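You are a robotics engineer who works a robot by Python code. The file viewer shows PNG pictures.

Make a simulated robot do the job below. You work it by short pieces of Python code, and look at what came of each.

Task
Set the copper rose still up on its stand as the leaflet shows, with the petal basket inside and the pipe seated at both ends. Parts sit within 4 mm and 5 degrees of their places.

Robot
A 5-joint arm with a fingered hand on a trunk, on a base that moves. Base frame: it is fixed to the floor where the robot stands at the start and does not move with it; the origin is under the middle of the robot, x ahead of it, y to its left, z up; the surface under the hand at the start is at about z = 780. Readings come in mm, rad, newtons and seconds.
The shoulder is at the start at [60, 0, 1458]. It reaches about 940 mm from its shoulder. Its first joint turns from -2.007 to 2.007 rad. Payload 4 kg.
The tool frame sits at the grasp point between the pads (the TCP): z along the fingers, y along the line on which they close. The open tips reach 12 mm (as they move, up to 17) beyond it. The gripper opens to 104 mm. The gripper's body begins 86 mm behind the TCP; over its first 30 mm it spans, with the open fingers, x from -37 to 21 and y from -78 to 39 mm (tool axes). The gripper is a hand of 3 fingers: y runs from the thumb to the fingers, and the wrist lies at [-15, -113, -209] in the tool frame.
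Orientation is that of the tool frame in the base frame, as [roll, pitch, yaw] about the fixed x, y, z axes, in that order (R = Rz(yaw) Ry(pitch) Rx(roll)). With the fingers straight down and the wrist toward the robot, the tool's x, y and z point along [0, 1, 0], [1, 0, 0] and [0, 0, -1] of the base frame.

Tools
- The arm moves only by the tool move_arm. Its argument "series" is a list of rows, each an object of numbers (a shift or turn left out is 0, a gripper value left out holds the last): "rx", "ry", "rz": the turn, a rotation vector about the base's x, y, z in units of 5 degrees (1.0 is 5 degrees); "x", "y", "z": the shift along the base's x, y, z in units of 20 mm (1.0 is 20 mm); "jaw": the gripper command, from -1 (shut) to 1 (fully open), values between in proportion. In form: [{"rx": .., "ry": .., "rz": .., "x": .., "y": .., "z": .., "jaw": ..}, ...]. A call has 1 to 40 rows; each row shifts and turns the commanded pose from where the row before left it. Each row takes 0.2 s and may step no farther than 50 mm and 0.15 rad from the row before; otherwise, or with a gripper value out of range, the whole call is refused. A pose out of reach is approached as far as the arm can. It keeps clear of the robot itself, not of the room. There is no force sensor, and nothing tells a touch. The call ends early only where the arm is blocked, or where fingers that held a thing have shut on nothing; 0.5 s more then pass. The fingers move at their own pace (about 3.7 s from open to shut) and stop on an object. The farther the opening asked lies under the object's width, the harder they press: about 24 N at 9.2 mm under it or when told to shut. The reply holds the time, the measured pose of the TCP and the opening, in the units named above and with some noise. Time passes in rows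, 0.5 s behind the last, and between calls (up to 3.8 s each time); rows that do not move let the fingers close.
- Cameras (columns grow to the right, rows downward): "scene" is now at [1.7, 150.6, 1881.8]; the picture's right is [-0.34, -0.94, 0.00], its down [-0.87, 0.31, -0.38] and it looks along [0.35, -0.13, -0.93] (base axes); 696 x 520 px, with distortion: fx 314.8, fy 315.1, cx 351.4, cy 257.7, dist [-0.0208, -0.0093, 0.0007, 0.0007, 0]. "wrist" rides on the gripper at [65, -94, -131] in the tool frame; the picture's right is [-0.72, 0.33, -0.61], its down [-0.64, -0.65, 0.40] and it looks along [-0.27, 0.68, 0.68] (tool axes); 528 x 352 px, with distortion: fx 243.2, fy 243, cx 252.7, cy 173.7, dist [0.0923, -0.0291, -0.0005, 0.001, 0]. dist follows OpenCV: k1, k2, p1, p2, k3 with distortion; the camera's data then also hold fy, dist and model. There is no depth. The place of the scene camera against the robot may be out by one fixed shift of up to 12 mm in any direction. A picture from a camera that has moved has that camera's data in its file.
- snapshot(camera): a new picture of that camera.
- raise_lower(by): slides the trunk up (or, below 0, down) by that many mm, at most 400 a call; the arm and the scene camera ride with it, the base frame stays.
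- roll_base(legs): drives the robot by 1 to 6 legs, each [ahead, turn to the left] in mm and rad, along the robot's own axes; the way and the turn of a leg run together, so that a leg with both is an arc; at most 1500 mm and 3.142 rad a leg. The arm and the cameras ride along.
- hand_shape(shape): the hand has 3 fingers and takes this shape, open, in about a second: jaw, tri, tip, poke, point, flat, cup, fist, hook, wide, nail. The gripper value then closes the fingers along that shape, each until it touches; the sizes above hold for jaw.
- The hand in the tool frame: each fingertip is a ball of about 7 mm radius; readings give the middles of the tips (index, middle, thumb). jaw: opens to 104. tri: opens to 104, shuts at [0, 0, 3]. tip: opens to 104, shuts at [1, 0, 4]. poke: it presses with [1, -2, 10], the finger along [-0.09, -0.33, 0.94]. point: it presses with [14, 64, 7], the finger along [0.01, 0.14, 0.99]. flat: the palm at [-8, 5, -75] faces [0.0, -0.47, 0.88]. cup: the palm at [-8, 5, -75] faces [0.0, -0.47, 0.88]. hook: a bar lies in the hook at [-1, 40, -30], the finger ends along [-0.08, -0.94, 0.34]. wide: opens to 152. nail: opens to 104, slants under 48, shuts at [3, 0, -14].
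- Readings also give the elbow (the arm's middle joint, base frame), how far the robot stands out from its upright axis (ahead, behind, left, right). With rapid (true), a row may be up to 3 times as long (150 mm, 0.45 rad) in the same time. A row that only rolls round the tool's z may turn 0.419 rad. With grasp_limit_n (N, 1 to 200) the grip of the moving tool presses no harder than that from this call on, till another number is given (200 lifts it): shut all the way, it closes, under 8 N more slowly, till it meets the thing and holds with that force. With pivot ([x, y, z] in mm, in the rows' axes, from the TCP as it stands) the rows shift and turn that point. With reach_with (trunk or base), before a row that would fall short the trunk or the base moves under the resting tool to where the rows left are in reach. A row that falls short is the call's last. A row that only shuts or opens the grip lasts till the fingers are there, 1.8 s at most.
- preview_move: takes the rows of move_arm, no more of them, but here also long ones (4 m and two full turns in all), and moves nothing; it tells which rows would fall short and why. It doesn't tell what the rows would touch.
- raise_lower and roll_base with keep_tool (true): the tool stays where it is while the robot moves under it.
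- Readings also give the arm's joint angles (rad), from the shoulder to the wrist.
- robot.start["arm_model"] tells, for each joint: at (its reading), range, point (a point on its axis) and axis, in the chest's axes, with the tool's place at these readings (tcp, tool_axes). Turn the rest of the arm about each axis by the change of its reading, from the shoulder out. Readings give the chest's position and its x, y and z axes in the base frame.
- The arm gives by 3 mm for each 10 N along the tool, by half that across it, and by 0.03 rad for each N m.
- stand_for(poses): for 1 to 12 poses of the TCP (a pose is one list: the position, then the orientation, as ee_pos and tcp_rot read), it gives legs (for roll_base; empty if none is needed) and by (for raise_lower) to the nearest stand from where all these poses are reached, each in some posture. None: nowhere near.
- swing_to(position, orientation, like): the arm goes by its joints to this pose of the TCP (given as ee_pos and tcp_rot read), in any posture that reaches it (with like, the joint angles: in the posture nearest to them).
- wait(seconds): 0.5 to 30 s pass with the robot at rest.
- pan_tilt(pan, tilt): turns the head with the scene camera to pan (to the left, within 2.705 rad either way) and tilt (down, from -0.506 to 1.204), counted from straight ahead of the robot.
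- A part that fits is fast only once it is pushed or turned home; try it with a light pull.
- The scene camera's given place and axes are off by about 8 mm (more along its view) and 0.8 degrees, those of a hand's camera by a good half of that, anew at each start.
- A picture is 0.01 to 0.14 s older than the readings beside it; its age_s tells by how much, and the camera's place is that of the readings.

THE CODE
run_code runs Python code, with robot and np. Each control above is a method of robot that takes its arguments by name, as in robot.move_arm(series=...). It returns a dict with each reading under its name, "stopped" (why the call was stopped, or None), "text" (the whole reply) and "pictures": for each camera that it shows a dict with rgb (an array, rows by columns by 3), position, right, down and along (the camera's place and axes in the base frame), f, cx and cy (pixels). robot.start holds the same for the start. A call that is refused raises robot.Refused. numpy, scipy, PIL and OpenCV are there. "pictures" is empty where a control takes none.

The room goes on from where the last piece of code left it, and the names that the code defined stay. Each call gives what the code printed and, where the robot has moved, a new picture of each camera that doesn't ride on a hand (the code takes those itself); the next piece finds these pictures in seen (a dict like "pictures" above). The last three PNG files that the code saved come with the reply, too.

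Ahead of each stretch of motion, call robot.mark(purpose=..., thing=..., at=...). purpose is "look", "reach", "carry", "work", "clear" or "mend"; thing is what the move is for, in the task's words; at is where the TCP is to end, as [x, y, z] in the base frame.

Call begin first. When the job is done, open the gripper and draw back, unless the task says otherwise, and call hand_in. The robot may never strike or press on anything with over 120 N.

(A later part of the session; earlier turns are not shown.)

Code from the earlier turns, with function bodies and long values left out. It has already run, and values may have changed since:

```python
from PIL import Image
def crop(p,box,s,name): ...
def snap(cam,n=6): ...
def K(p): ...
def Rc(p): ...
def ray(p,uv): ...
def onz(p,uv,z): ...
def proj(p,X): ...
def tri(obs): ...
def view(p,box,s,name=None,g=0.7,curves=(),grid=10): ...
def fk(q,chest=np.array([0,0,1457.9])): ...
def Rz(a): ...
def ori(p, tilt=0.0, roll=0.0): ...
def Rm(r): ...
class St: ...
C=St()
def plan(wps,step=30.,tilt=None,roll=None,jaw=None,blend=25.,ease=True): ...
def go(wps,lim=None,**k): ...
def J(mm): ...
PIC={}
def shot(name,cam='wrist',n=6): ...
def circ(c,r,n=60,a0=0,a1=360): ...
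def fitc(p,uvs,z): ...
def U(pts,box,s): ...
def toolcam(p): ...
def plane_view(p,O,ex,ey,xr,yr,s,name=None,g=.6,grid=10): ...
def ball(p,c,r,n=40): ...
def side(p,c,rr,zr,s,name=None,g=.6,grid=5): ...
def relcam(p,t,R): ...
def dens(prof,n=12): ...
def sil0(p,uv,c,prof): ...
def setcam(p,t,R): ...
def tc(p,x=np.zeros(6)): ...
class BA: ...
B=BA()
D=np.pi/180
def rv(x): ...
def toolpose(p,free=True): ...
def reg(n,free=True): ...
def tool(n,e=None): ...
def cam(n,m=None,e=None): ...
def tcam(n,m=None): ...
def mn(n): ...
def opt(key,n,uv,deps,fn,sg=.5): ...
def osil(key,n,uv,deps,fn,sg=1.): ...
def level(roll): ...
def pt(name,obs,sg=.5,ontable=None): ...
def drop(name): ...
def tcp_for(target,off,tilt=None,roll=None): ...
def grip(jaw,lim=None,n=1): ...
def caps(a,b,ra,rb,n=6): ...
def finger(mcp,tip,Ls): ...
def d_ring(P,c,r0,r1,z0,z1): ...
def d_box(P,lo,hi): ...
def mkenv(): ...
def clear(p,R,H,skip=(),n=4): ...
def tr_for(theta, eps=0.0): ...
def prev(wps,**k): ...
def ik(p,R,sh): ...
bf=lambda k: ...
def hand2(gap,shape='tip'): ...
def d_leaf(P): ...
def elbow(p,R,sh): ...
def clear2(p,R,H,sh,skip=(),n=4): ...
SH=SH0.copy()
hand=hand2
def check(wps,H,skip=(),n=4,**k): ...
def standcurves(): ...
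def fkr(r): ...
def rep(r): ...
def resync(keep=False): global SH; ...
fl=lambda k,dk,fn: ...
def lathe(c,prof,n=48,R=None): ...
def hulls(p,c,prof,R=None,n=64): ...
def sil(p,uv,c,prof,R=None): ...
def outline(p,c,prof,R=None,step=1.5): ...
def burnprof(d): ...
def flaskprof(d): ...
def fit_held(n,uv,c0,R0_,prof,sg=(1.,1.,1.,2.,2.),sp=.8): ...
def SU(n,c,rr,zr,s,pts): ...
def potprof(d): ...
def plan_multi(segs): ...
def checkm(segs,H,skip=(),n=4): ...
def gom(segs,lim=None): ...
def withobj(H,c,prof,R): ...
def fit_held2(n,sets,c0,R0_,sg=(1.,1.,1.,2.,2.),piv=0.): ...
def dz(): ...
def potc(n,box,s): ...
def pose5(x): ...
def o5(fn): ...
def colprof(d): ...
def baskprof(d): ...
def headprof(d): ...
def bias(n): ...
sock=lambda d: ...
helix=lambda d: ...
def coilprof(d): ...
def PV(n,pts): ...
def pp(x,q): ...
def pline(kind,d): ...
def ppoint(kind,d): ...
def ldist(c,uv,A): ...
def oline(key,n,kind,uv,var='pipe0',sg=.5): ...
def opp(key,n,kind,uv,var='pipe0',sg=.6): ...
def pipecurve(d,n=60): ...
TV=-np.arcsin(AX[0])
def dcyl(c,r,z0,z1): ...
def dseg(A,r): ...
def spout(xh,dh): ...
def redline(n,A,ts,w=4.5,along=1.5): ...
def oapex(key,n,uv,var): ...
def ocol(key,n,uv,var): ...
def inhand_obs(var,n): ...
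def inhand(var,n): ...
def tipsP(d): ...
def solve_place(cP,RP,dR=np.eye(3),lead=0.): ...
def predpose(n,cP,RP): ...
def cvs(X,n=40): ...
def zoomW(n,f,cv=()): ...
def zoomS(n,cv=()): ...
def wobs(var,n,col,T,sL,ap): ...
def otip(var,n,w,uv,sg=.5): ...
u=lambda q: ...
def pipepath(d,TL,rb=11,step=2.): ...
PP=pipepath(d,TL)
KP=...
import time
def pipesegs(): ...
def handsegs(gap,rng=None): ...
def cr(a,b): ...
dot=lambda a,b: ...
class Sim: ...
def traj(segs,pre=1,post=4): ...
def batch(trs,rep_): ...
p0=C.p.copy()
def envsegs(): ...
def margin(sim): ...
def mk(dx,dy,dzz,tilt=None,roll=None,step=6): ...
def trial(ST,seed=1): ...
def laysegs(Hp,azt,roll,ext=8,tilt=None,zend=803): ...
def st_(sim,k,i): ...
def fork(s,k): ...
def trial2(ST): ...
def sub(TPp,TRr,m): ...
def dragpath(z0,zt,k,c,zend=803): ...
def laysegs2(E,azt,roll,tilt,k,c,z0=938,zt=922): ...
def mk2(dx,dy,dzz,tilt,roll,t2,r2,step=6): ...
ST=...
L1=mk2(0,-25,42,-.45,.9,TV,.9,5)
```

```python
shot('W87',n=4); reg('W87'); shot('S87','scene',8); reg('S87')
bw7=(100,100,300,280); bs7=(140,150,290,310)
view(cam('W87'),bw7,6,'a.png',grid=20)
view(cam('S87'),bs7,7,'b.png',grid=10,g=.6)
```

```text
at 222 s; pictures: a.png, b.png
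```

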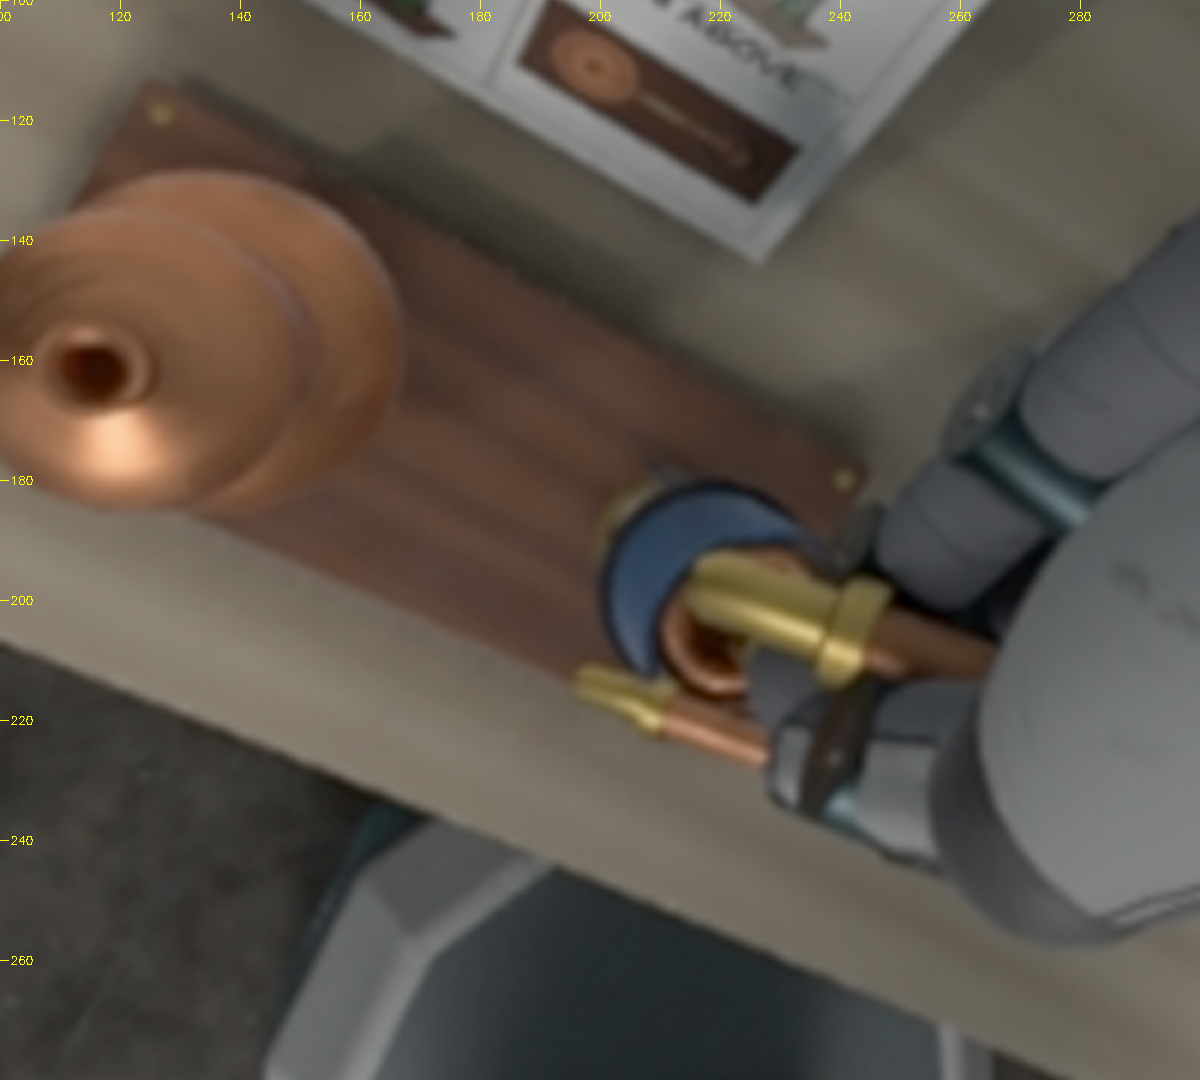

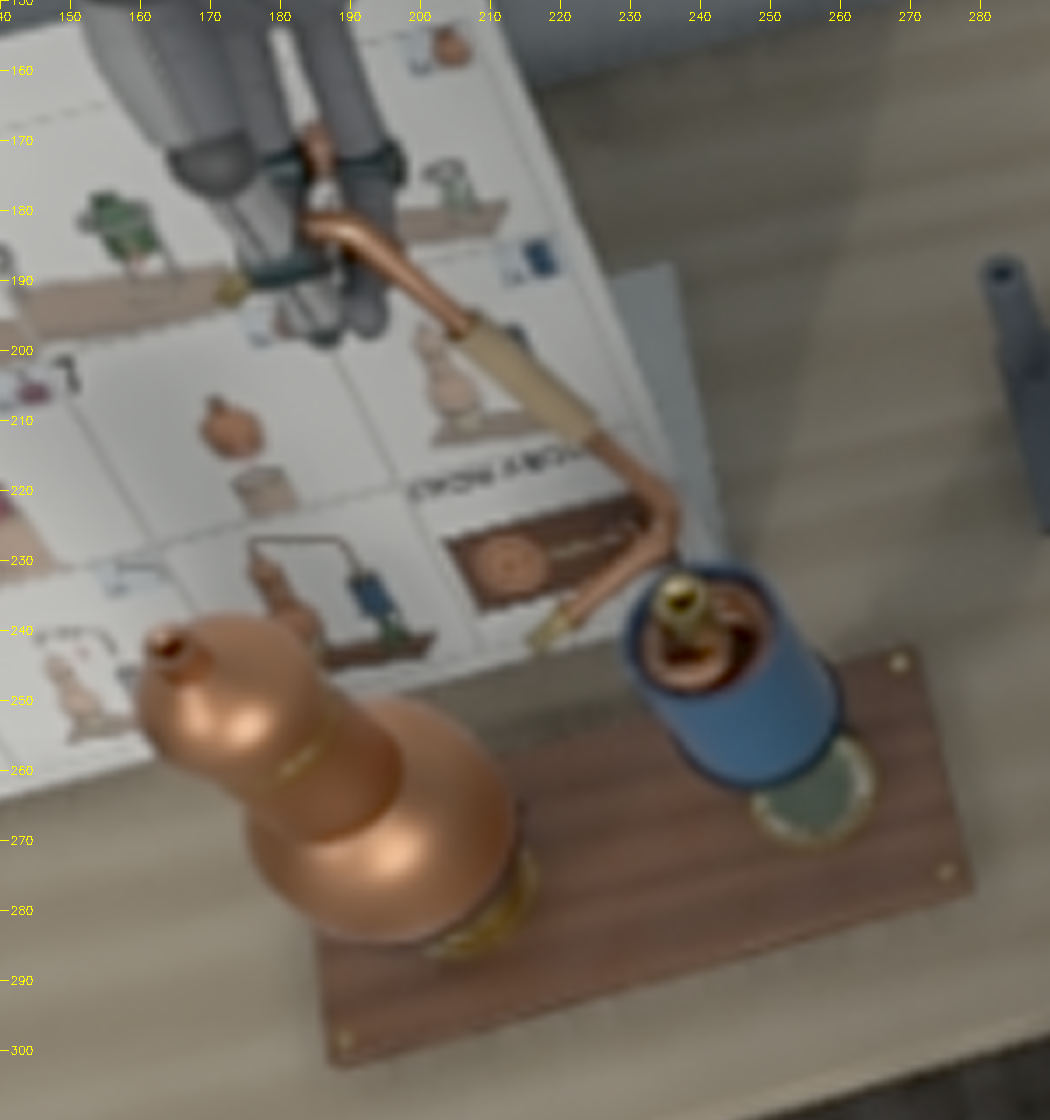

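```python
u=lambda q:U([q],bw7,6)[0]
for k,q in dict(sA=(161,114),sD=(844,480)).items(): pt(k,dict(W87=u(q)),.3)
B.var('pipe4',np.array([430,100,1165,75,20,20.]))
otip('pipe4','W87','L',u((695,587))); otip('pipe4','W87','R',u((578,680))); opp('pipe4','W87','cL',u((853,630)),'pipe4'); opp('pipe4','W87','cR',u((655,708)),'pipe4'); oline('pipe4','W87','L',u((950,657)),'pipe4'); oline('pipe4','W87','R',u((740,739)),'pipe4')
u=lambda q:U([q],bs7,7)[0]
for k,q in dict(sD=(899,662),sC=(946,871),sB=(345,1040)).items(): pt(k,dict(S87=u(q)),.25)
otip('pipe4','S87','L',u((226,292))); otip('pipe4','S87','R',u((537,641))); opp('pipe4','S87','cR',u((564,616)),'pipe4'); opp('pipe4','S87','sL',u((464,328)),'pipe4'); opp('pipe4','S87','sR',u((584,428)),'pipe4')
oline('pipe4','S87','T',U([(410,283),(625,464)],bs7,7),'pipe4',.3); oline('pipe4','S87','R',u((615,573)),'pipe4',.3)
B.solve(); x4=B.v['pipe4']; d=B.v['piped']; TL=B.v['tl'][0]; print(x4.round(1),d.round(2),TL); print(rv(x4[3:]).round(3)); tp,tR=tool('W87')
for k,q in KP.items(): P=pp(x4,q); print(k,P.round(1),(tR.T@(P-tp)).round(1))
print(tp)
view(cam('W87'),bw7,6,'a.png',grid=20,curves=[pp(x4,PP)]); view(cam('S87'),bs7,7,'b.png',grid=10,g=.6,curves=[pp(x4,PP)])
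```

```text
[ 443.1  100.8 1162.6   62.5   15.3   -6.5] [150.04  54.42  14.33   0.16  24.61] 17.28407468934635
[[ 0.962  0.223  0.158]
 [ 0.04   0.46  -0.887]
 [-0.27   0.86   0.433]]
tipL [ 440.4  115.9 1155.2] [24.5  0.2 -4.1]
cL [ 443.1  100.8 1162.6] [ 10.4   0.5 -13.6]
bendL [ 445.8   79.1 1169.1] [-10.1   2.5 -23.3]
sL [ 434.8   61.1 1127.3] [-30.1  22.3  14.3]
sR [ 422.6   45.6 1081.6] [-47.8  43.1  55.9]
bendR [ 410.4   34.2 1036.5] [-61.5  62.8  97.6]
cR [ 401.    80.5 1009.8] [-18.3  63.3 130.5]
tipR [ 398.3   95.6 1002.5] [ -4.1  62.9 139.9]
cog [ 424.    63.5 1089.2] [-30.   36.4  51.3]
[ 432.45302383   92.52279961 1152.04414139]
at 222 s; pictures: a.png, b.png
```

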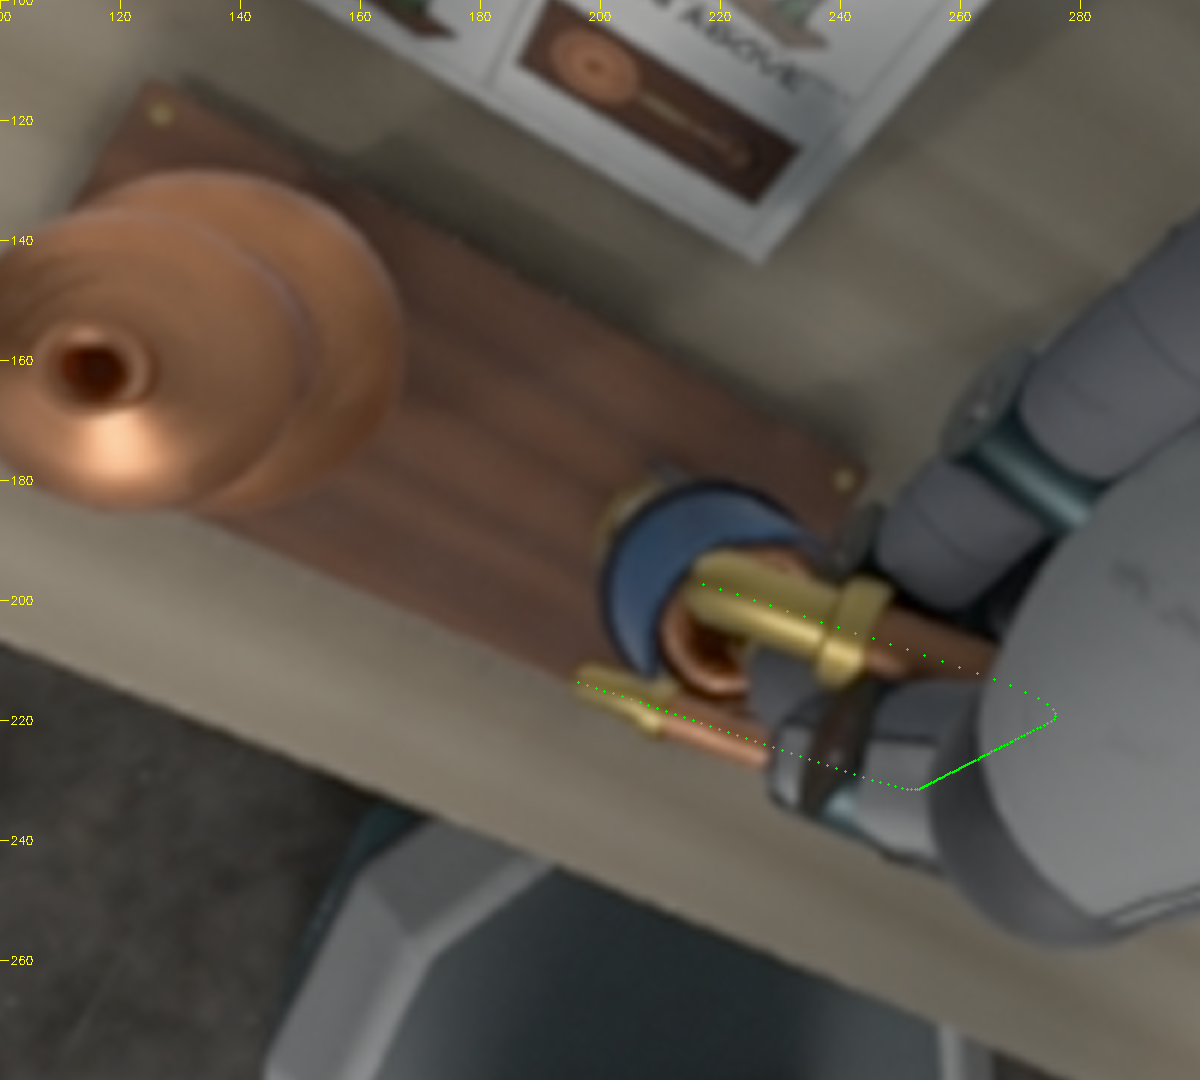

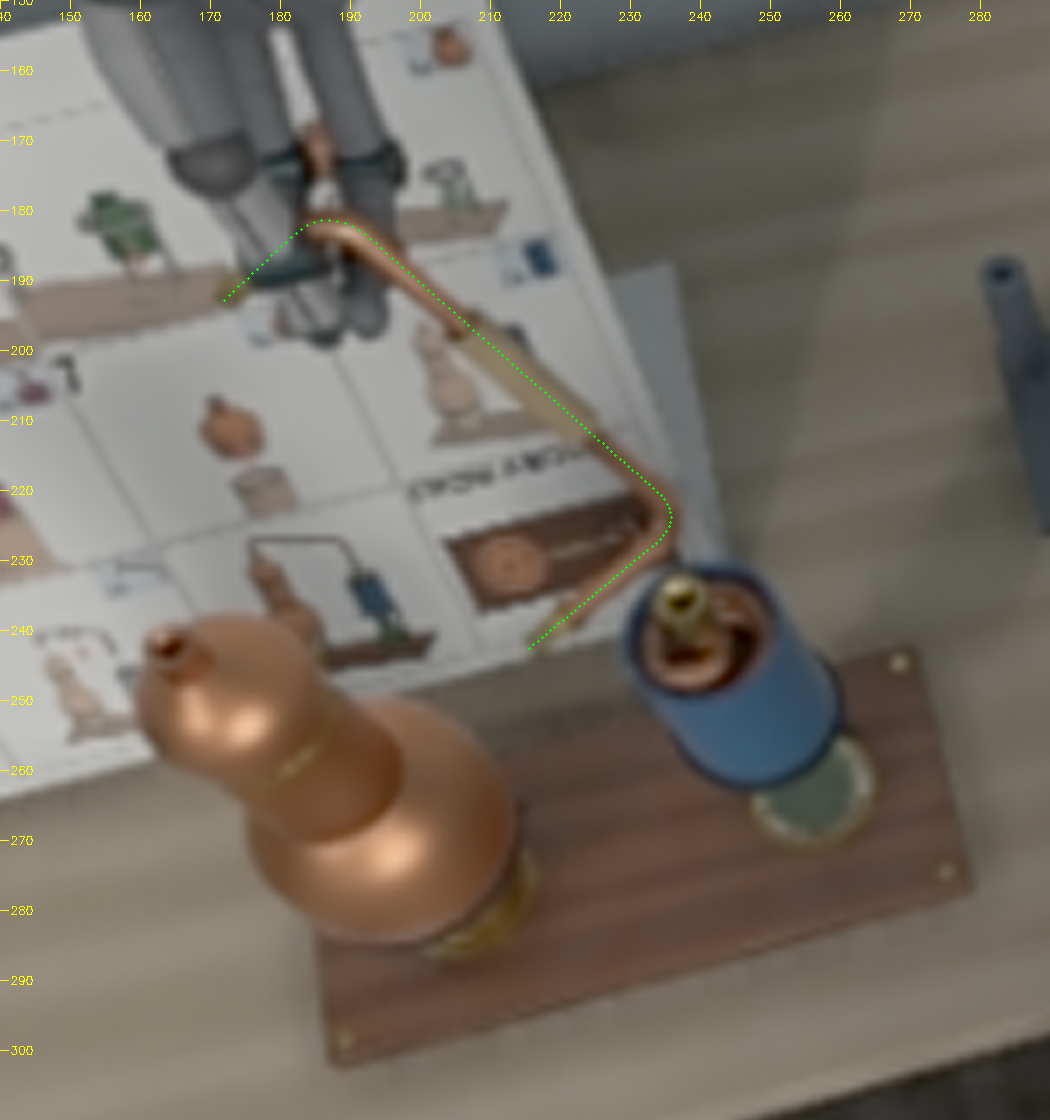

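```python
r=robot.snapshot(camera='wrist'); print({k:v for k,v in r.items() if k not in ('pictures',)}); print(r['pictures']['wrist'].get('age_s'))
a=view(cam('W85'),(190,130,330,280),5,None,grid=20,g=.5); b=view(cam('W87'),(190,130,330,280),5,None,grid=20,g=.5)
Image.fromarray(np.hstack([a,b])).save('a.png')
print(np.abs(PIC['W86']['fl']-PIC['W87']['fl'])[205:230,190:230].mean())
```

```text
{'stopped': None, 'text': 'taken', 'taken': ''}
0.033
1.08125
at 222 s; pictures: a.png
```

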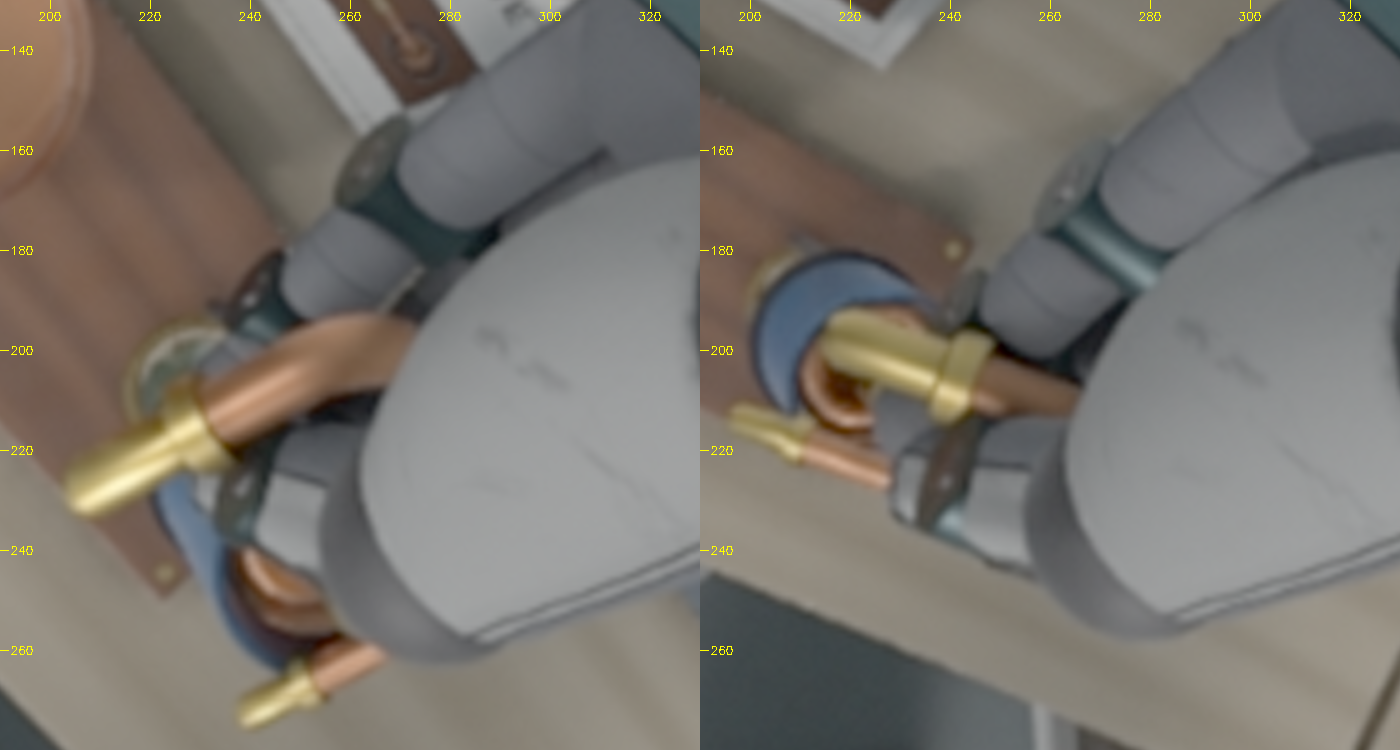

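```python
r=robot.wait(seconds=0.5); rep(r); print(r['fingertips'])
shot('W88',n=4); reg('W88'); shot('S88','scene',6); reg('S88'); B.v['W88']=B.v['W87'].copy(); B.v['S88']=B.v['S87'].copy()
view(cam('W88'),bw7,6,'a.png',grid=20,curves=[pp(x4,PP)]); view(cam('S88'),bs7,7,'b.png',grid=10,g=.6,curves=[pp(x4,PP)])
```

```text
t 222.4 stop None cmd [ 430.1   92.6 1153.2] ee-cmd [ 1.6  0.3 -1.1] fk-cmd [ 2.6  0.6 -2.2] gap 0.0 dR [-0.06  0.01 -0.02] q [-0.648, 0.466, 0.0, 1.62, 0.0, 1.058, 0.895] chest [4.5, -251.6, 1242.1]
[[4.2, 4.1, 2.2], [-11.5, 3.5, 2.8], [-1.3, -3.1, 1.0]]
at 222 s; pictures: scene, a.png, b.png
```

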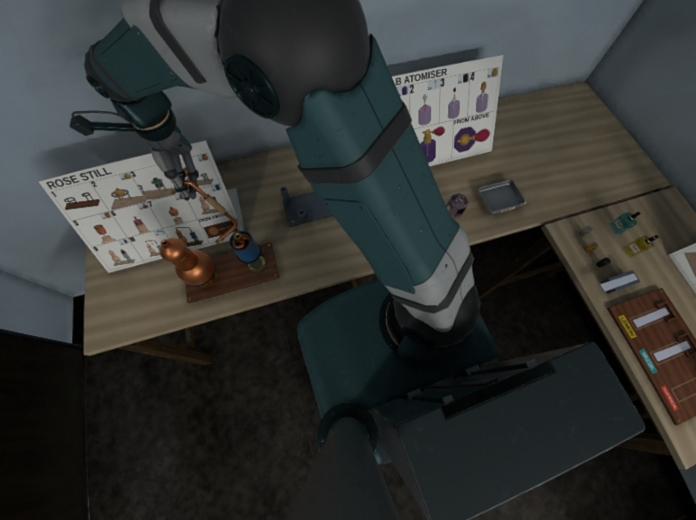

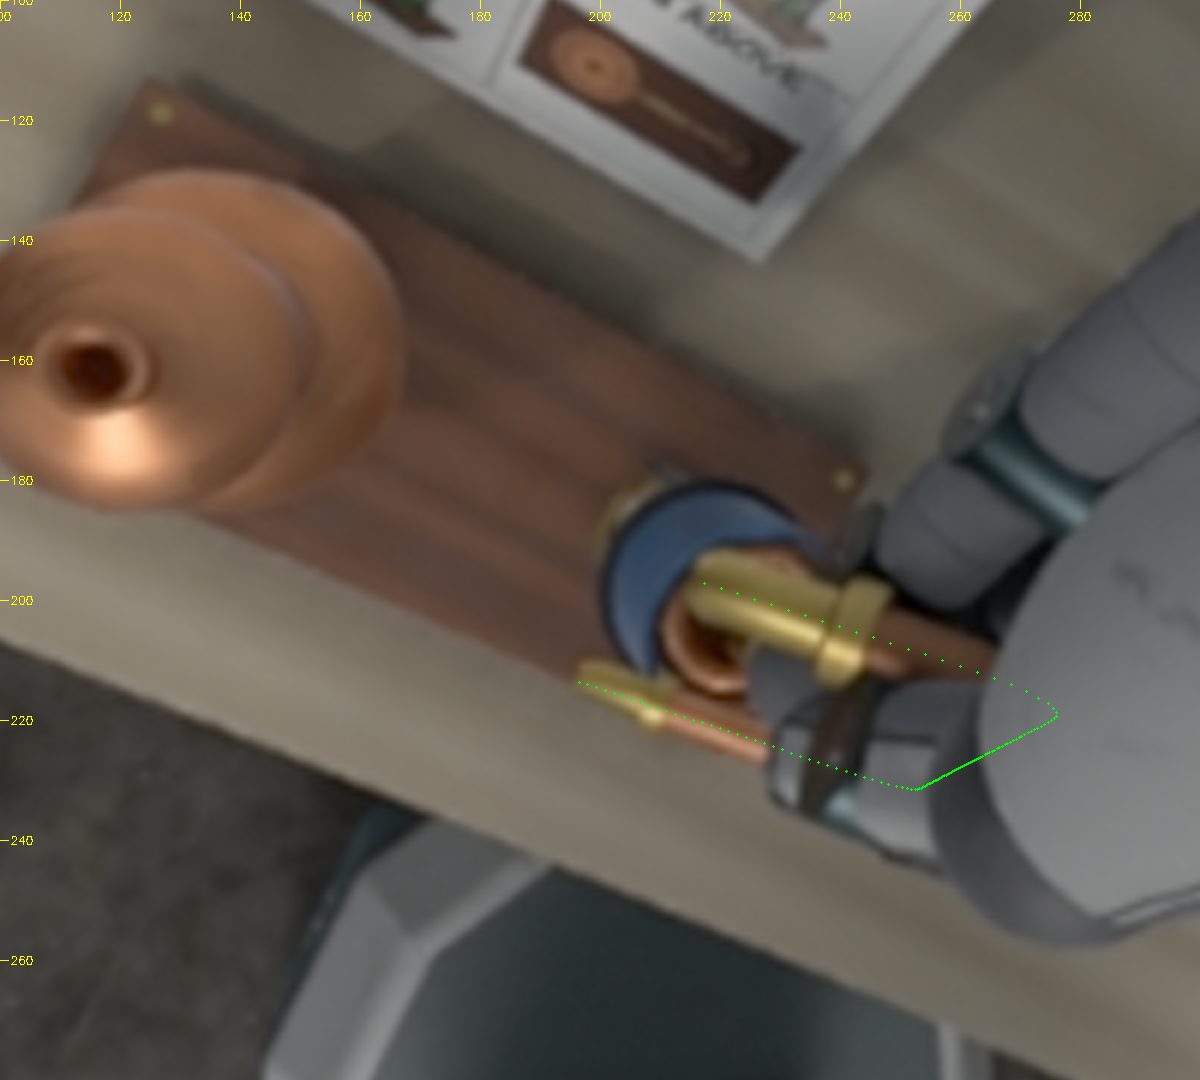

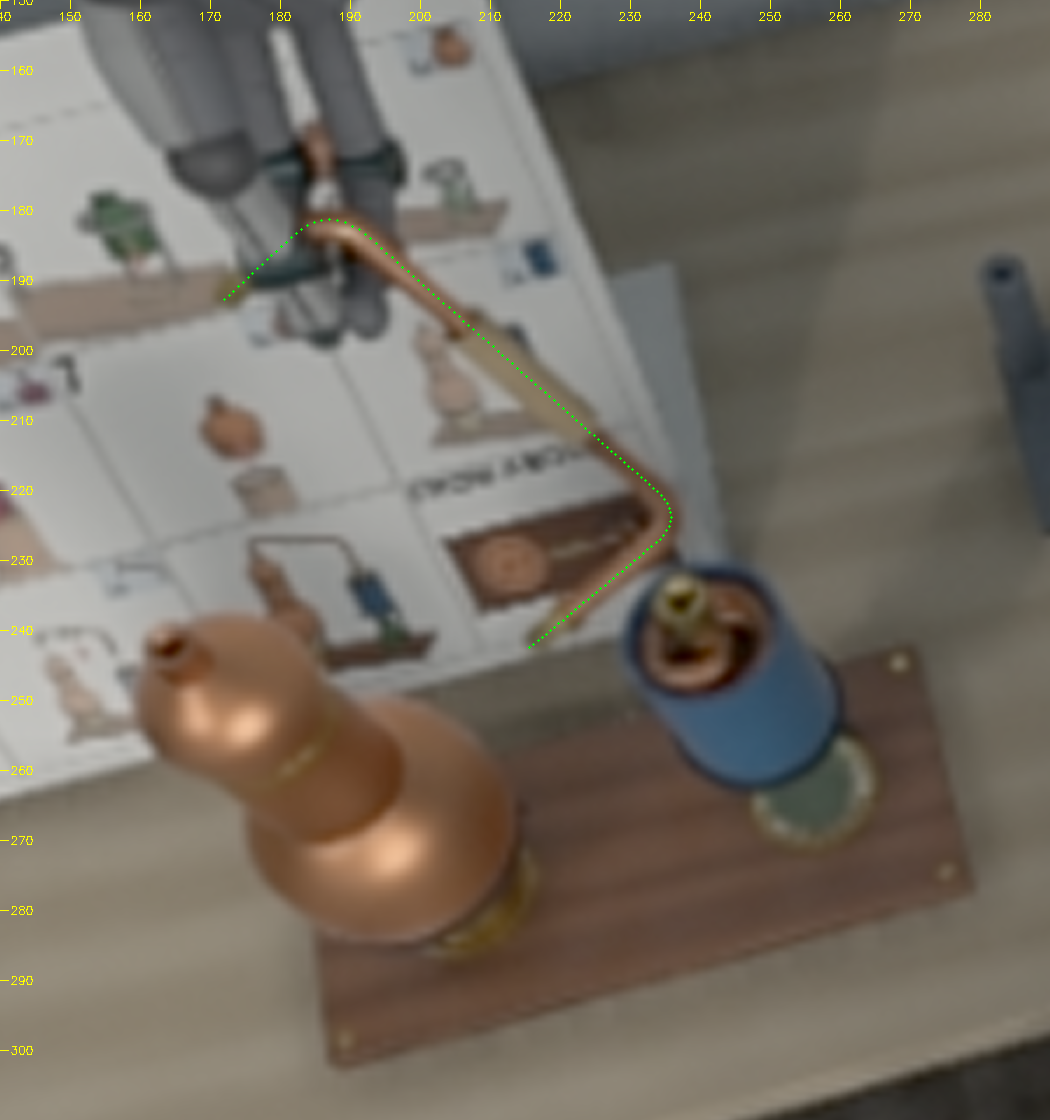

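```python
PP=pipepath(d,TL)
def handsegs(gap,rng=None):
    k=gap
    S=[]
    for Q in ([(10,30,-80),(8,23+k,-38),(6,13+k,-13),(4.5,4,2)],[(-12,31,-80),(-12,32+k,-35),(-11.5,18+k,-10),(-11.5,3.5,2.5)]):
        S+=[(np.array(Q[i],float),np.array(Q[i+1],float),(10,8.3,7.3)[i]) for i in range(3)]
    ip=np.array([0,-13.-k,-14]); S+=[(np.array([-1,-30-k,-47.]),ip,9.5),(ip,np.array([-1.3,-3.1,1]),8),(np.array([5.5,-25,-73]),np.array([-1,-31,-50.]),15)]
    return [np.array([s[j] for s in S],float) for j in range(3)]
bS=tp-C.p; p0=C.p.copy(); mus=[.6,.8,1.,1.,1.2,1.5]; n=len(mus)
def laysegs3(E,azt,rel,dt_,k,c,z0=942,zt=925,zend=803):
    # rel: drag direction turned from the thumb side toward the camera side (deg)
    u=np.array([np.cos(azt*D),np.sin(azt*D),0]); P=dragpath(z0,zt,k,c,zend)[::-1][::4][::-1]; W=np.r_[E,0]+(P[:,:1]-P[-1,0])*u+P[:,1:]*[0,0,1]
    ro=lambda w:np.arctan2(*(w[:2]-SH)[::-1])-(azt-180+rel)*D
    return [([[540,-60,1135],W[0]+[-15,25,110],W[0]],dict(step=22,blend=70,tilt=TV+dt_,roll=ro(W[0])))],[(W[1:],dict(step=14,blend=5,roll=ro(W[-1])))]
def trial3(ST,k=0,seed=2):
    t0=time.time(); s=Sim(x4,mus*len(ST),seed,jit=.7,gap=k); s.E=[a[:0] for a in s.E]; s.run(*batch([traj(v_,pre=3,post=2) for v_ in ST.values()],n),dt=.004); print(time.time()-t0)
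    M=margin(s)
    for i,k in enumerate(ST):
        s_=slice(i*n,i*n+n); print(k,'min',M[25:,s_].min(0).round().astype(int),'up',s.R[s_,2,0].round(1),'az',np.degrees(np.arctan2(-s.R[s_,1,2],-s.R[s_,0,2])).round().astype(int))
    return s
ST={}
for rel in (0,15,30,45):
    for dt_ in (-.2,0,.2):
        for kc in ((.14,.7),(.25,.8)):
            c_,a_=laysegs3((700,-50),80,rel,dt_,*kc); ST[(rel,dt_,kc)]=c_+a_
print(dragpath(942,925,.14,.7)[-1],dragpath(942,925,.25,.8)[-1])
sim=trial3(ST); sim=trial3(ST,-1.5)
```

```text
[308.02730628 802.84560861] [221.42583579 802.11464349]
13.006946325302124
(0, -0.2, (0.14, 0.7)) min [  2   3   0 -99 -99  -8] up [ 1.   1.   0.9 -1.   1.   0.8] az [ -10  -11  -10 -178   70  -13]
(0, -0.2, (0.25, 0.8)) min [-99 -99 -99 -99 -99 -99] up [-1. -1. -1.  1. -1. -1.] az [169 174 178  26 148 151]
(0, 0, (0.14, 0.7)) min [-99 -99 -99 -99  12 -99] up [ 1.  -1.  -1.   1.   0.9 -1. ] az [  81 -170 -149   67  -20 -156]
(0, 0, (0.25, 0.8)) min [-99 -99 -99 -99   7 -99] up [ 1.   1.  -1.   1.   0.9 -1. ] az [  90   82  175   65  -18 -139]
(0, 0.2, (0.14, 0.7)) min [-99 -99 -99 -99 -99   9] up [ 1.  -1.   1.   1.   1.   0.9] az [105 171  84  71  64  -9]
(0, 0.2, (0.25, 0.8)) min [-99 -99 -99 -99 -99 -99] up [ 1.  1.  1.  1.  1. -1.] az [ 97  54  78  51  57 177]
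(15, -0.2, (0.14, 0.7)) min [-99 -99 -99 -99   8 -36] up [-1. -1. -1.  1.  1. -1.] az [-120 -173 -179   79  -10  170]
(15, -0.2, (0.25, 0.8)) min [-99 -99 -99 -99   4   3] up [1. 1. 1. 1. 1. 1.] az [ 97  91  87  76 -21 -23]
(15, 0, (0.14, 0.7)) min [-99 -99 -99 -99 -99 -99] up [1. 1. 1. 1. 1. 1.] az [105  85  96  87  63  82]
(15, 0, (0.25, 0.8)) min [-99 -99   3 -99 -99   5] up [ 1.   1.   0.9 -1.   1.   0.9] az [ 110   97  -16 -142   85  -21]
(15, 0.2, (0.14, 0.7)) min [-99 -99   5  12  -7 -99] up [-1.   1.   0.8  0.9  0.9  1. ] az [176 112 -13  -9   0  84]
(15, 0.2, (0.25, 0.8)) min [-99 -99 -99 -99 -99 -99] up [ 1.  1.  1. -1.  1. -1.] az [ 116  117   90 -172   58 -170]
(30, -0.2, (0.14, 0.7)) min [-99 -99 -11 -44 -99 -99] up [ 1.  1.  1. -1.  1. -1.] az [  92   69   -7  179   73 -179]
(30, -0.2, (0.25, 0.8)) min [-99 -99 -99 -99 -99 -99] up [ 1.  1.  1.  1. -1. -1.] az [118  75  76  22 176 155]
(30, 0, (0.14, 0.7)) min [-99 -99 -99 -99 -99 -99] up [1. 1. 1. 1. 1. 1.] az [133 117  99  99 129  79]
(30, 0, (0.25, 0.8)) min [-99 -99 -99 -99 -99 -99] up [ 1.  1.  1.  1. -1. -1.] az [ 127  114  119  105  157 -113]
(30, 0.2, (0.14, 0.7)) min [-99 -99  13 -99 -99 -99] up [ 1.   1.   0.9  1.   1.  -1. ] az [133  89 -11 108 114 174]
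(30, 0.2, (0.25, 0.8)) min [-99 -99 -99 -99 -99 -99] up [1. 1. 1. 1. 1. 1.] az [130  88 123  84  88  95]
(45, -0.2, (0.14, 0.7)) min [-99 -99 -99 -99 -99 -24] up [1. 1. 1. 1. 1. 1.] az [129 104  81 102  99 -10]
(45, -0.2, (0.25, 0.8)) min [-99 -99 -99 -99 -99 -99] up [ 1.  1.  1.  1.  1. -1.] az [ 117  104   95   51  103 -165]
(45, 0, (0.14, 0.7)) min [-99 -99 -99 -99 -99   2] up [1.  1.  1.  1.  1.  0.9] az [147 144 100 109  85 -13]
(45, 0, (0.25, 0.8)) min [-99 -99 -99 -99 -99 -99] up [ 1.  1.  1.  1.  1. -1.] az [ 137  107  110  118   31 -172]
(45, 0.2, (0.14, 0.7)) min [-99 -99 -99 -99 -99 -99] up [ 1.  1.  1.  1.  1. -1.] az [ 120  -12  111  110  144 -170]
(45, 0.2, (0.25, 0.8)) min [-99 -99 -99 -99 -99 -99] up [1. 1. 1. 1. 1. 1.] az [150 109 114 157 102  95]
12.044671535491943
(0, -0.2, (0.14, 0.7)) min [-99 -99 -99 -99 -99 -99] up [1. 1. 1. 1. 1. 1.] az [47 67 66 63 56 38]
(0, -0.2, (0.25, 0.8)) min [-99 -99 -99 -99 -99 -45] up [ 1.  1.  1.  1.  1. -1.] az [ 56  38  65  67  57 163]
(0, 0, (0.14, 0.7)) min [-99 -99 -99 -99 -99  10] up [1.  1.  1.  1.  1.  0.9] az [ 89  75  72  53  73 -19]
(0, 0, (0.25, 0.8)) min [-99 -99 -99 -99   6   6] up [1.  1.  1.  1.  0.9 0.9] az [ 97  64  50  66 -17 -17]
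(0, 0.2, (0.14, 0.7)) min [-99 -99 -99  12 -99  -9] up [-1.   1.   1.   0.9 -1.   0.9] az [-161   82   26  -14  177    5]
(0, 0.2, (0.25, 0.8)) min [-99 -99 -99 -99 -99 -99] up [1. 1. 1. 1. 1. 1.] az [100  63  61  62  49  56]
(15, -0.2, (0.14, 0.7)) min [-99 -99 -99 -99 -99  10] up [1.  1.  1.  1.  1.  0.9] az [ 54  82  85  84  75 -18]
(15, -0.2, (0.25, 0.8)) min [-99 -99 -99 -99 -99   6] up [ 1.  1.  1.  1. -1.  1.] az [  82   82   86   80 -122  -25]
(15, 0, (0.14, 0.7)) min [-99 -99 -99 -99 -99 -99] up [1. 1. 1. 1. 1. 1.] az [103 106  52 103  70  86]
(15, 0, (0.25, 0.8)) min [-99 -99 -99 -99 -99 -99] up [ 1.  1.  1.  1. -1. -1.] az [ 111   76  108   97 -135 -106]
(15, 0.2, (0.14, 0.7)) min [-99 -99 -99 -99 -99 -99] up [ 1.  1.  1.  1. -1. -1.] az [ 113   58   74   68 -176 -164]
(15, 0.2, (0.25, 0.8)) min [-99 -99 -99 -99 -99 -99] up [1. 1. 1. 1. 1. 1.] az [109  75  73  77  77  72]
(30, -0.2, (0.14, 0.7)) min [-99 -99 -99 -99 -99  10] up [1. 1. 1. 1. 1. 1.] az [ 76 101  73 100  57 -14]
(30, -0.2, (0.25, 0.8)) min [-99 -99 -99 -99 -99 -99] up [ 1.  1.  1.  1.  1. -1.] az [104  97 101  98  77 158]
(30, 0, (0.14, 0.7)) min [-99 -99 -99 -99 -99 -99] up [1. 1. 1. 1. 1. 1.] az [118 127 101 102  58 100]
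(30, 0, (0.25, 0.8)) min [-99 -99 -99 -99 -99 -99] up [ 1.  1.  1.  1.  1. -1.] az [ 124   95   98   59   70 -178]
(30, 0.2, (0.14, 0.7)) min [-99 -99 -99 -99 -99 -99] up [1. 1. 1. 1. 1. 1.] az [131 122  88  87  90  78]
(30, 0.2, (0.25, 0.8)) min [-99 -99 -99 -99 -99 -99] up [1. 1. 1. 1. 1. 1.] az [134  98  94  95  91  82]
(45, -0.2, (0.14, 0.7)) min [-99 -99 -99 -99 -99  -5] up [1. 1. 1. 1. 1. 1.] az [120 122 109 116 110 -11]
(45, -0.2, (0.25, 0.8)) min [-99 -99 -99 -99 -99 -99] up [1. 1. 1. 1. 1. 1.] az [128 126 106  98 110  67]
(45, 0, (0.14, 0.7)) min [-99 -99 -99 -99 -99 -99] up [ 1.  1.  1.  1.  1. -1.] az [135 127 117 139 114 164]
(45, 0, (0.25, 0.8)) min [-99 -99 -99 -99 -99 -99] up [ 1.  1.  1.  1.  1. -1.] az [136 111 118 112 116 -99]
(45, 0.2, (0.14, 0.7)) min [-99 -99 -99 -99 -99 -99] up [ 1.  1.  1.  1.  1. -1.] az [ 144  123  112  115  104 -123]
(45, 0.2, (0.25, 0.8)) min [-99 -99 -99 -99 -99 -99] up [1. 1. 1. 1. 1. 1.] az [149 112 118 120 100  70]
at 222 s; pictures: none, as the robot has not moved
```

```python
def laysegs3(E,azt,rel,dt_,k,c,z0=944,zt=925,zend=803):
    u=np.array([np.cos(azt*D),np.sin(azt*D),0]); P=dragpath(z0,zt,k,c,zend)[::-1][::4][::-1]; W=np.r_[E,0]+(P[:,:1]-P[-1,0])*u+P[:,1:]*[0,0,1]
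    ro=lambda w:(np.arctan2(*(w[:2]-SH)[::-1])-(azt-180+rel)*D+np.pi)%(2*np.pi)-np.pi
    return [([[540,-20,1135],W[0]+[-15,0,90],W[0]],dict(step=22,blend=70,tilt=TV+dt_,roll=ro(W[0])))],[(W[1:],dict(step=14,blend=5,roll=ro(W[-1])))]
ST={}
for azt,E,rels in ((80,(700,-50),(-15,-30,-45)),(-100,(660,-300),(165,180,195,210,225))):
  for rel in rels:
    for dt_ in (-.3,-.15,0,.15):
        for kc in ((.14,.7),(.25,.8)):
            c_,a_=laysegs3(E,azt,rel,dt_,*kc); ST[(rel,dt_,kc)]=c_+a_
sim=trial3(ST)
```

```text
32.90543985366821
(-15, -0.3, (0.14, 0.7)) min [  3 -12   2   0 -12 -99] up [ 0.9  1.   0.9  0.9  1.  -1. ] az [ -16    2  -17  -14    4 -159]
(-15, -0.3, (0.25, 0.8)) min [-12  -8 -99  -1  -4 -99] up [ 1.   0.7 -1.   0.9  0.8 -1. ] az [   3  -19 -166  -18  -15 -142]
(-15, -0.15, (0.14, 0.7)) min [  7  10 -99  -4 -99 -99] up [ 1.   1.  -1.   0.7 -1.  -1. ] az [ -12  -15 -169  -19 -146 -151]
(-15, -0.15, (0.25, 0.8)) min [-99 -99 -99 -99 -99 -99] up [ 1.  1. -1. -1.  1. -1.] az [  54   38  176 -155   47 -150]
(-15, 0, (0.14, 0.7)) min [  2 -99 -99   4 -99 -99] up [ 0.9  1.   1.   0.9 -1.   1. ] az [ -10   62   56  -10 -141   51]
(-15, 0, (0.25, 0.8)) min [-99 -99 -99 -99 -99 -99] up [ 1.  1.  1. -1. -1. -1.] az [  81   52   77  176 -156 -165]
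(-15, 0.15, (0.14, 0.7)) min [-99 -99   5 -99 -99 -99] up [1.  1.  0.8 1.  1.  1. ] az [ 79  80 -16  66  26  -1]
(-15, 0.15, (0.25, 0.8)) min [-99 -99 -99 -99 -99 -99] up [ 1. -1. -1. -1.  1. -1.] az [  88 -153 -173  164   57 -174]
(-30, -0.3, (0.14, 0.7)) min [ -5  -7 -29 -12  -9  -5] up [ 0.8  0.7 -0.6  1.   0.7  0.7] az [ -18  -22 -176   -3  -20  -21]
(-30, -0.3, (0.25, 0.8)) min [-13  -9 -99 -99 -99 -10] up [ 0.9  0.7  1.  -1.  -1.   0.9] az [  -4  -19   39 -162  178   -1]
(-30, -0.15, (0.14, 0.7)) min [  2  -1  -4 -99 -99 -99] up [ 0.9  0.9  0.8 -1.  -1.  -1. ] az [ -19  -16  -16  177  179 -156]
(-30, -0.15, (0.25, 0.8)) min [-12 -12 -99 -99 -99 -99] up [ 0.9  0.9 -1.  -1.  -1.  -1. ] az [   0    0 -165 -169 -169 -152]
(-30, 0, (0.14, 0.7)) min [  0 -99  -8  -7   1 -99] up [0.9 1.  0.9 1.  0.8 1. ] az [-12  38  -5  -2 -17  36]
(-30, 0, (0.25, 0.8)) min [-99 -99 -99 -99 -99 -99] up [ 1.  1. -1. -1.  1. -1.] az [  -5   47 -166  162   -8 -157]
(-30, 0.15, (0.14, 0.7)) min [-99 -99 -99  -1   4 -99] up [ 1.   1.  -1.   0.8  0.9  1. ] az [ 62  68 163 -15 -20   6]
(-30, 0.15, (0.25, 0.8)) min [-99 -99 -99 -99 -99 -99] up [ 1.  1. -1.  1.  1. -1.] az [  67   56 -165   62   12  176]
(-45, -0.3, (0.14, 0.7)) min [ -8 -10  -9  -9 -99 -99] up [ 0.7  1.   0.7  0.8 -1.  -1. ] az [ -23   -5  -21  -15 -165  176]
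(-45, -0.3, (0.25, 0.8)) min [-15 -99 -99 -99 -99 -99] up [ 1.  1. -1. -1. -1. -1.] az [  -1   15 -167  171  153  173]
(-45, -0.15, (0.14, 0.7)) min [ -6 -10 -30 -32 -10 -99] up [ 0.9  1.  -0.9 -1.   1.  -1. ] az [-14  -4 174 175  -9 180]
(-45, -0.15, (0.25, 0.8)) min [-99 -99 -10 -11 -99 -99] up [ 1.  1.  1.  1.  1. -1.] az [ -11    0   -2   -3   28 -168]
(-45, 0, (0.14, 0.7)) min [ -9  -6 -99 -99 -99 -99] up [ 0.9  0.9  1.   1.  -1.  -1. ] az [  -6  -11    8    0 -179  165]
(-45, 0, (0.25, 0.8)) min [-99 -99 -99 -99 -99 -99] up [ 1. -1.  1.  1.  1.  1.] az [ 51 160  10  30   6   2]
(-45, 0.15, (0.14, 0.7)) min [-99 -12 -11 -99 -99 -99] up [ 1.   0.8  0.8  1.  -1.   1. ] az [ 30  -5  -5  36 172  -5]
(-45, 0.15, (0.25, 0.8)) min [-99 -99 -99 -99 -99 -99] up [ 1.  1.  1.  1.  1. -1.] az [ 53 -16 -12  35  38 176]
(165, -0.3, (0.14, 0.7)) min [  6 -99 -99   5 -99 -99] up [-1. -1. -1. -1. -1. -1.] az [ -11 -126 -127   -9  -85 -103]
(165, -0.3, (0.25, 0.8)) min [  4 -99 -99 -99 -99 -99] up [-1. -1. -1. -1. -1. -1.] az [  -8 -123 -115 -113 -104  -93]
(165, -0.15, (0.14, 0.7)) min [  8   3 -99 -99 -99 -99] up [-1. -1. -1. -1.  1. -1.] az [ -10  -14 -134 -130   62 -158]
(165, -0.15, (0.25, 0.8)) min [ -3   0 -99 -99 -99 -99] up [-1. -1. -1.  1. -1.  1.] az [ -15  -14 -145   78 -135   72]
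(165, 0, (0.14, 0.7)) min [-99 -99 -99 -99 -99 -99] up [-1. -1.  1. -1. -1. -1.] az [-108 -117   82 -133 -142 -118]
(165, 0, (0.25, 0.8)) min [-99 -99 -99 -99 -99 -99] up [-1. -1. -1.  1. -1.  1.] az [-101 -101 -119   61 -120   85]
(165, 0.15, (0.14, 0.7)) min [-99 -99 -99 -99 -99 -99] up [-1. -1. -1. -1. -1. -1.] az [ -94 -119 -117 -126 -123 -128]
(165, 0.15, (0.25, 0.8)) min [-99 -99 -99 -99 -99 -99] up [-1. -1. -1. -1. -1. -1.] az [-111 -120 -119 -127 -133 -136]
(180, -0.3, (0.14, 0.7)) min [  7   6 -99 -99 -99 -99] up [-1. -1. -1. -1. -1. -1.] az [  -7   -7 -125 -110 -129 -109]
(180, -0.3, (0.25, 0.8)) min [  3 -99 -99 -99 -99 -99] up [-1. -1. -1.  1. -1. -1.] az [  -8 -114 -115  164 -125  -52]
(180, -0.15, (0.14, 0.7)) min [ 10   9   9 -99 -99 -99] up [-1. -1. -1. -1. -1.  1.] az [  -6   -7   -7 -100 -126  167]
(180, -0.15, (0.25, 0.8)) min [  6 -99 -99 -99 -99 -99] up [-1. -1. -1. -1.  1. -1.] az [ -10 -124  -70 -121   81 -120]
(180, 0, (0.14, 0.7)) min [  6   5 -99 -99 -99 -99] up [-1. -1. -1. -1. -1. -1.] az [ -11  -11 -119  -65 -128  -92]
(180, 0, (0.25, 0.8)) min [-99 -99 -99 -99 -99 -99] up [-1. -1. -1. -1. -1. -1.] az [ -73  -75 -104  -91 -108 -120]
(180, 0.15, (0.14, 0.7)) min [-99 -99 -99 -99 -99 -99] up [-1. -1. -1. -1. -1.  1.] az [ -92  -92 -102 -110 -114  115]
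(180, 0.15, (0.25, 0.8)) min [-99 -99 -99 -99 -99 -99] up [-1. -1. -1. -1. -1. -1.] az [-100  -87 -114  -66  -95  -91]
(195, -0.3, (0.14, 0.7)) min [  9   8 -99 -99   6 -99] up [-1. -1. -1. -1. -1. -1.] az [  -4   -5  -82 -101   -5 -109]
(195, -0.3, (0.25, 0.8)) min [  7   3 -99   1 -99 -99] up [-1. -1.  1. -1. -1. -1.] az [ -5  -8 165  -9 -81 -51]
(195, -0.15, (0.14, 0.7)) min [  9 -99  -1 -99 -99 -99] up [-1. -1. -1. -1.  1. -1.] az [  -6 -122  -14  -81  133 -125]
(195, -0.15, (0.25, 0.8)) min [  4 -99 -99 -99 -99 -99] up [-0.9 -1.  -1.  -1.   1.   1. ] az [-11 -86 -82 -95 170 103]
(195, 0, (0.14, 0.7)) min [  7 -99 -99 -99   4   6] up [-0.9 -1.   1.  -1.  -1.  -0.9] az [  -9  -71   54 -109   -7  -13]
(195, 0, (0.25, 0.8)) min [  2 -99 -99 -99 -99 -99] up [-0.9 -1.  -1.  -1.   1.  -1. ] az [ -12  -89 -107 -103  123  -81]
(195, 0.15, (0.14, 0.7)) min [-99   3 -99 -99 -99 -99] up [-1.  -0.9  1.  -1.  -1.   1. ] az [-81  -9 158 -50 -91 160]
(195, 0.15, (0.25, 0.8)) min [-99 -99 -99 -99 -99 -99] up [-1.  1.  1. -1. -1. -1.] az [-78  93  92 -90 -56 -88]
(210, -0.3, (0.14, 0.7)) min [  7   8  -3 -99  -2  -5] up [-1. -1. -1. -1. -1. -1.] az [ -2  -5 -13 -87 -13 -13]
(210, -0.3, (0.25, 0.8)) min [  5   5 -99   1 -99 -99] up [-1. -1. -1. -1. -1. -1.] az [ -5  -3 -85  -9 -90 -71]
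(210, -0.15, (0.14, 0.7)) min [  8   7 -99   3   6 -99] up [-1.  -0.9 -1.  -0.9 -1.  -1. ] az [  -5   -6 -104   -3  -10  -84]
(210, -0.15, (0.25, 0.8)) min [  5 -99 -99 -99 -99 -99] up [-0.9 -1.   1.   1.  -1.   1. ] az [ -9 -91 156 158 -88 117]
(210, 0, (0.14, 0.7)) min [  6   8   3   3 -99  14] up [-0.9 -0.9 -0.9 -0.9 -1.  -0.9] az [  -7   -5   -5  -14 -101    6]
(210, 0, (0.25, 0.8)) min [  2 -99 -99 -99 -99 -99] up [-0.9  1.  -1.   1.  -1.  -1. ] az [-12 135 -76 126 -42 -76]
(210, 0.15, (0.14, 0.7)) min [-99  12 -99 -99 -99   7] up [ 1.  -0.9 -1.  -1.  -1.  -0.8] az [119   1 -72 -24 -84  -4]
(210, 0.15, (0.25, 0.8)) min [-99 -99 -99 -99 -99 -99] up [-1.  1. -1. -1. -1. -1.] az [-72 167 -10 -68 -45 -45]
(225, -0.3, (0.14, 0.7)) min [ 3 -4 -9  4  1 10] up [-1.  -1.  -0.9 -1.  -1.  -1. ] az [-2 -3 -7 -1 -9 -1]
(225, -0.3, (0.25, 0.8)) min [-11 -13 -12 -99 -99  -3] up [-1. -1. -1.  1.  1. -1.] az [ -7 -11 -14 164 134  -6]
(225, -0.15, (0.14, 0.7)) min [ -8 -99  -2  -5 -11  -7] up [-1.  -1.  -1.  -1.  -1.  -0.7] az [-11 -74  -9 -12 -14   6]
(225, -0.15, (0.25, 0.8)) min [ -6 -10  -9  -1 -99   0] up [-1. -1. -1. -1. -1. -1.] az [ -9 -14 -13 -13 -76 -12]
(225, 0, (0.14, 0.7)) min [  2  -7  -4 -99  -5 -99] up [-0.9 -1.  -1.  -1.  -1.   1. ] az [ -7 -11 -11 -61 -12 114]
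(225, 0, (0.25, 0.8)) min [ -2 -99 -99  -8 -99   9] up [-1.   1.   1.  -1.  -1.  -0.9] az [-16 145 119 -16 -39   3]
(225, 0.15, (0.14, 0.7)) min [ -1   3 -99 -99 -99 -99] up [-0.9 -0.9  1.  -1.  -1.  -1. ] az [-10  -9 179 -38 -16 -76]
(225, 0.15, (0.25, 0.8)) min [-99  -6 -99 -99 -99 -99] up [-1.  -0.9  1.   1.   1.  -1. ] az [-29 -13 134 171 126 -53]
at 222 s; pictures: none, as the robot has not moved
```

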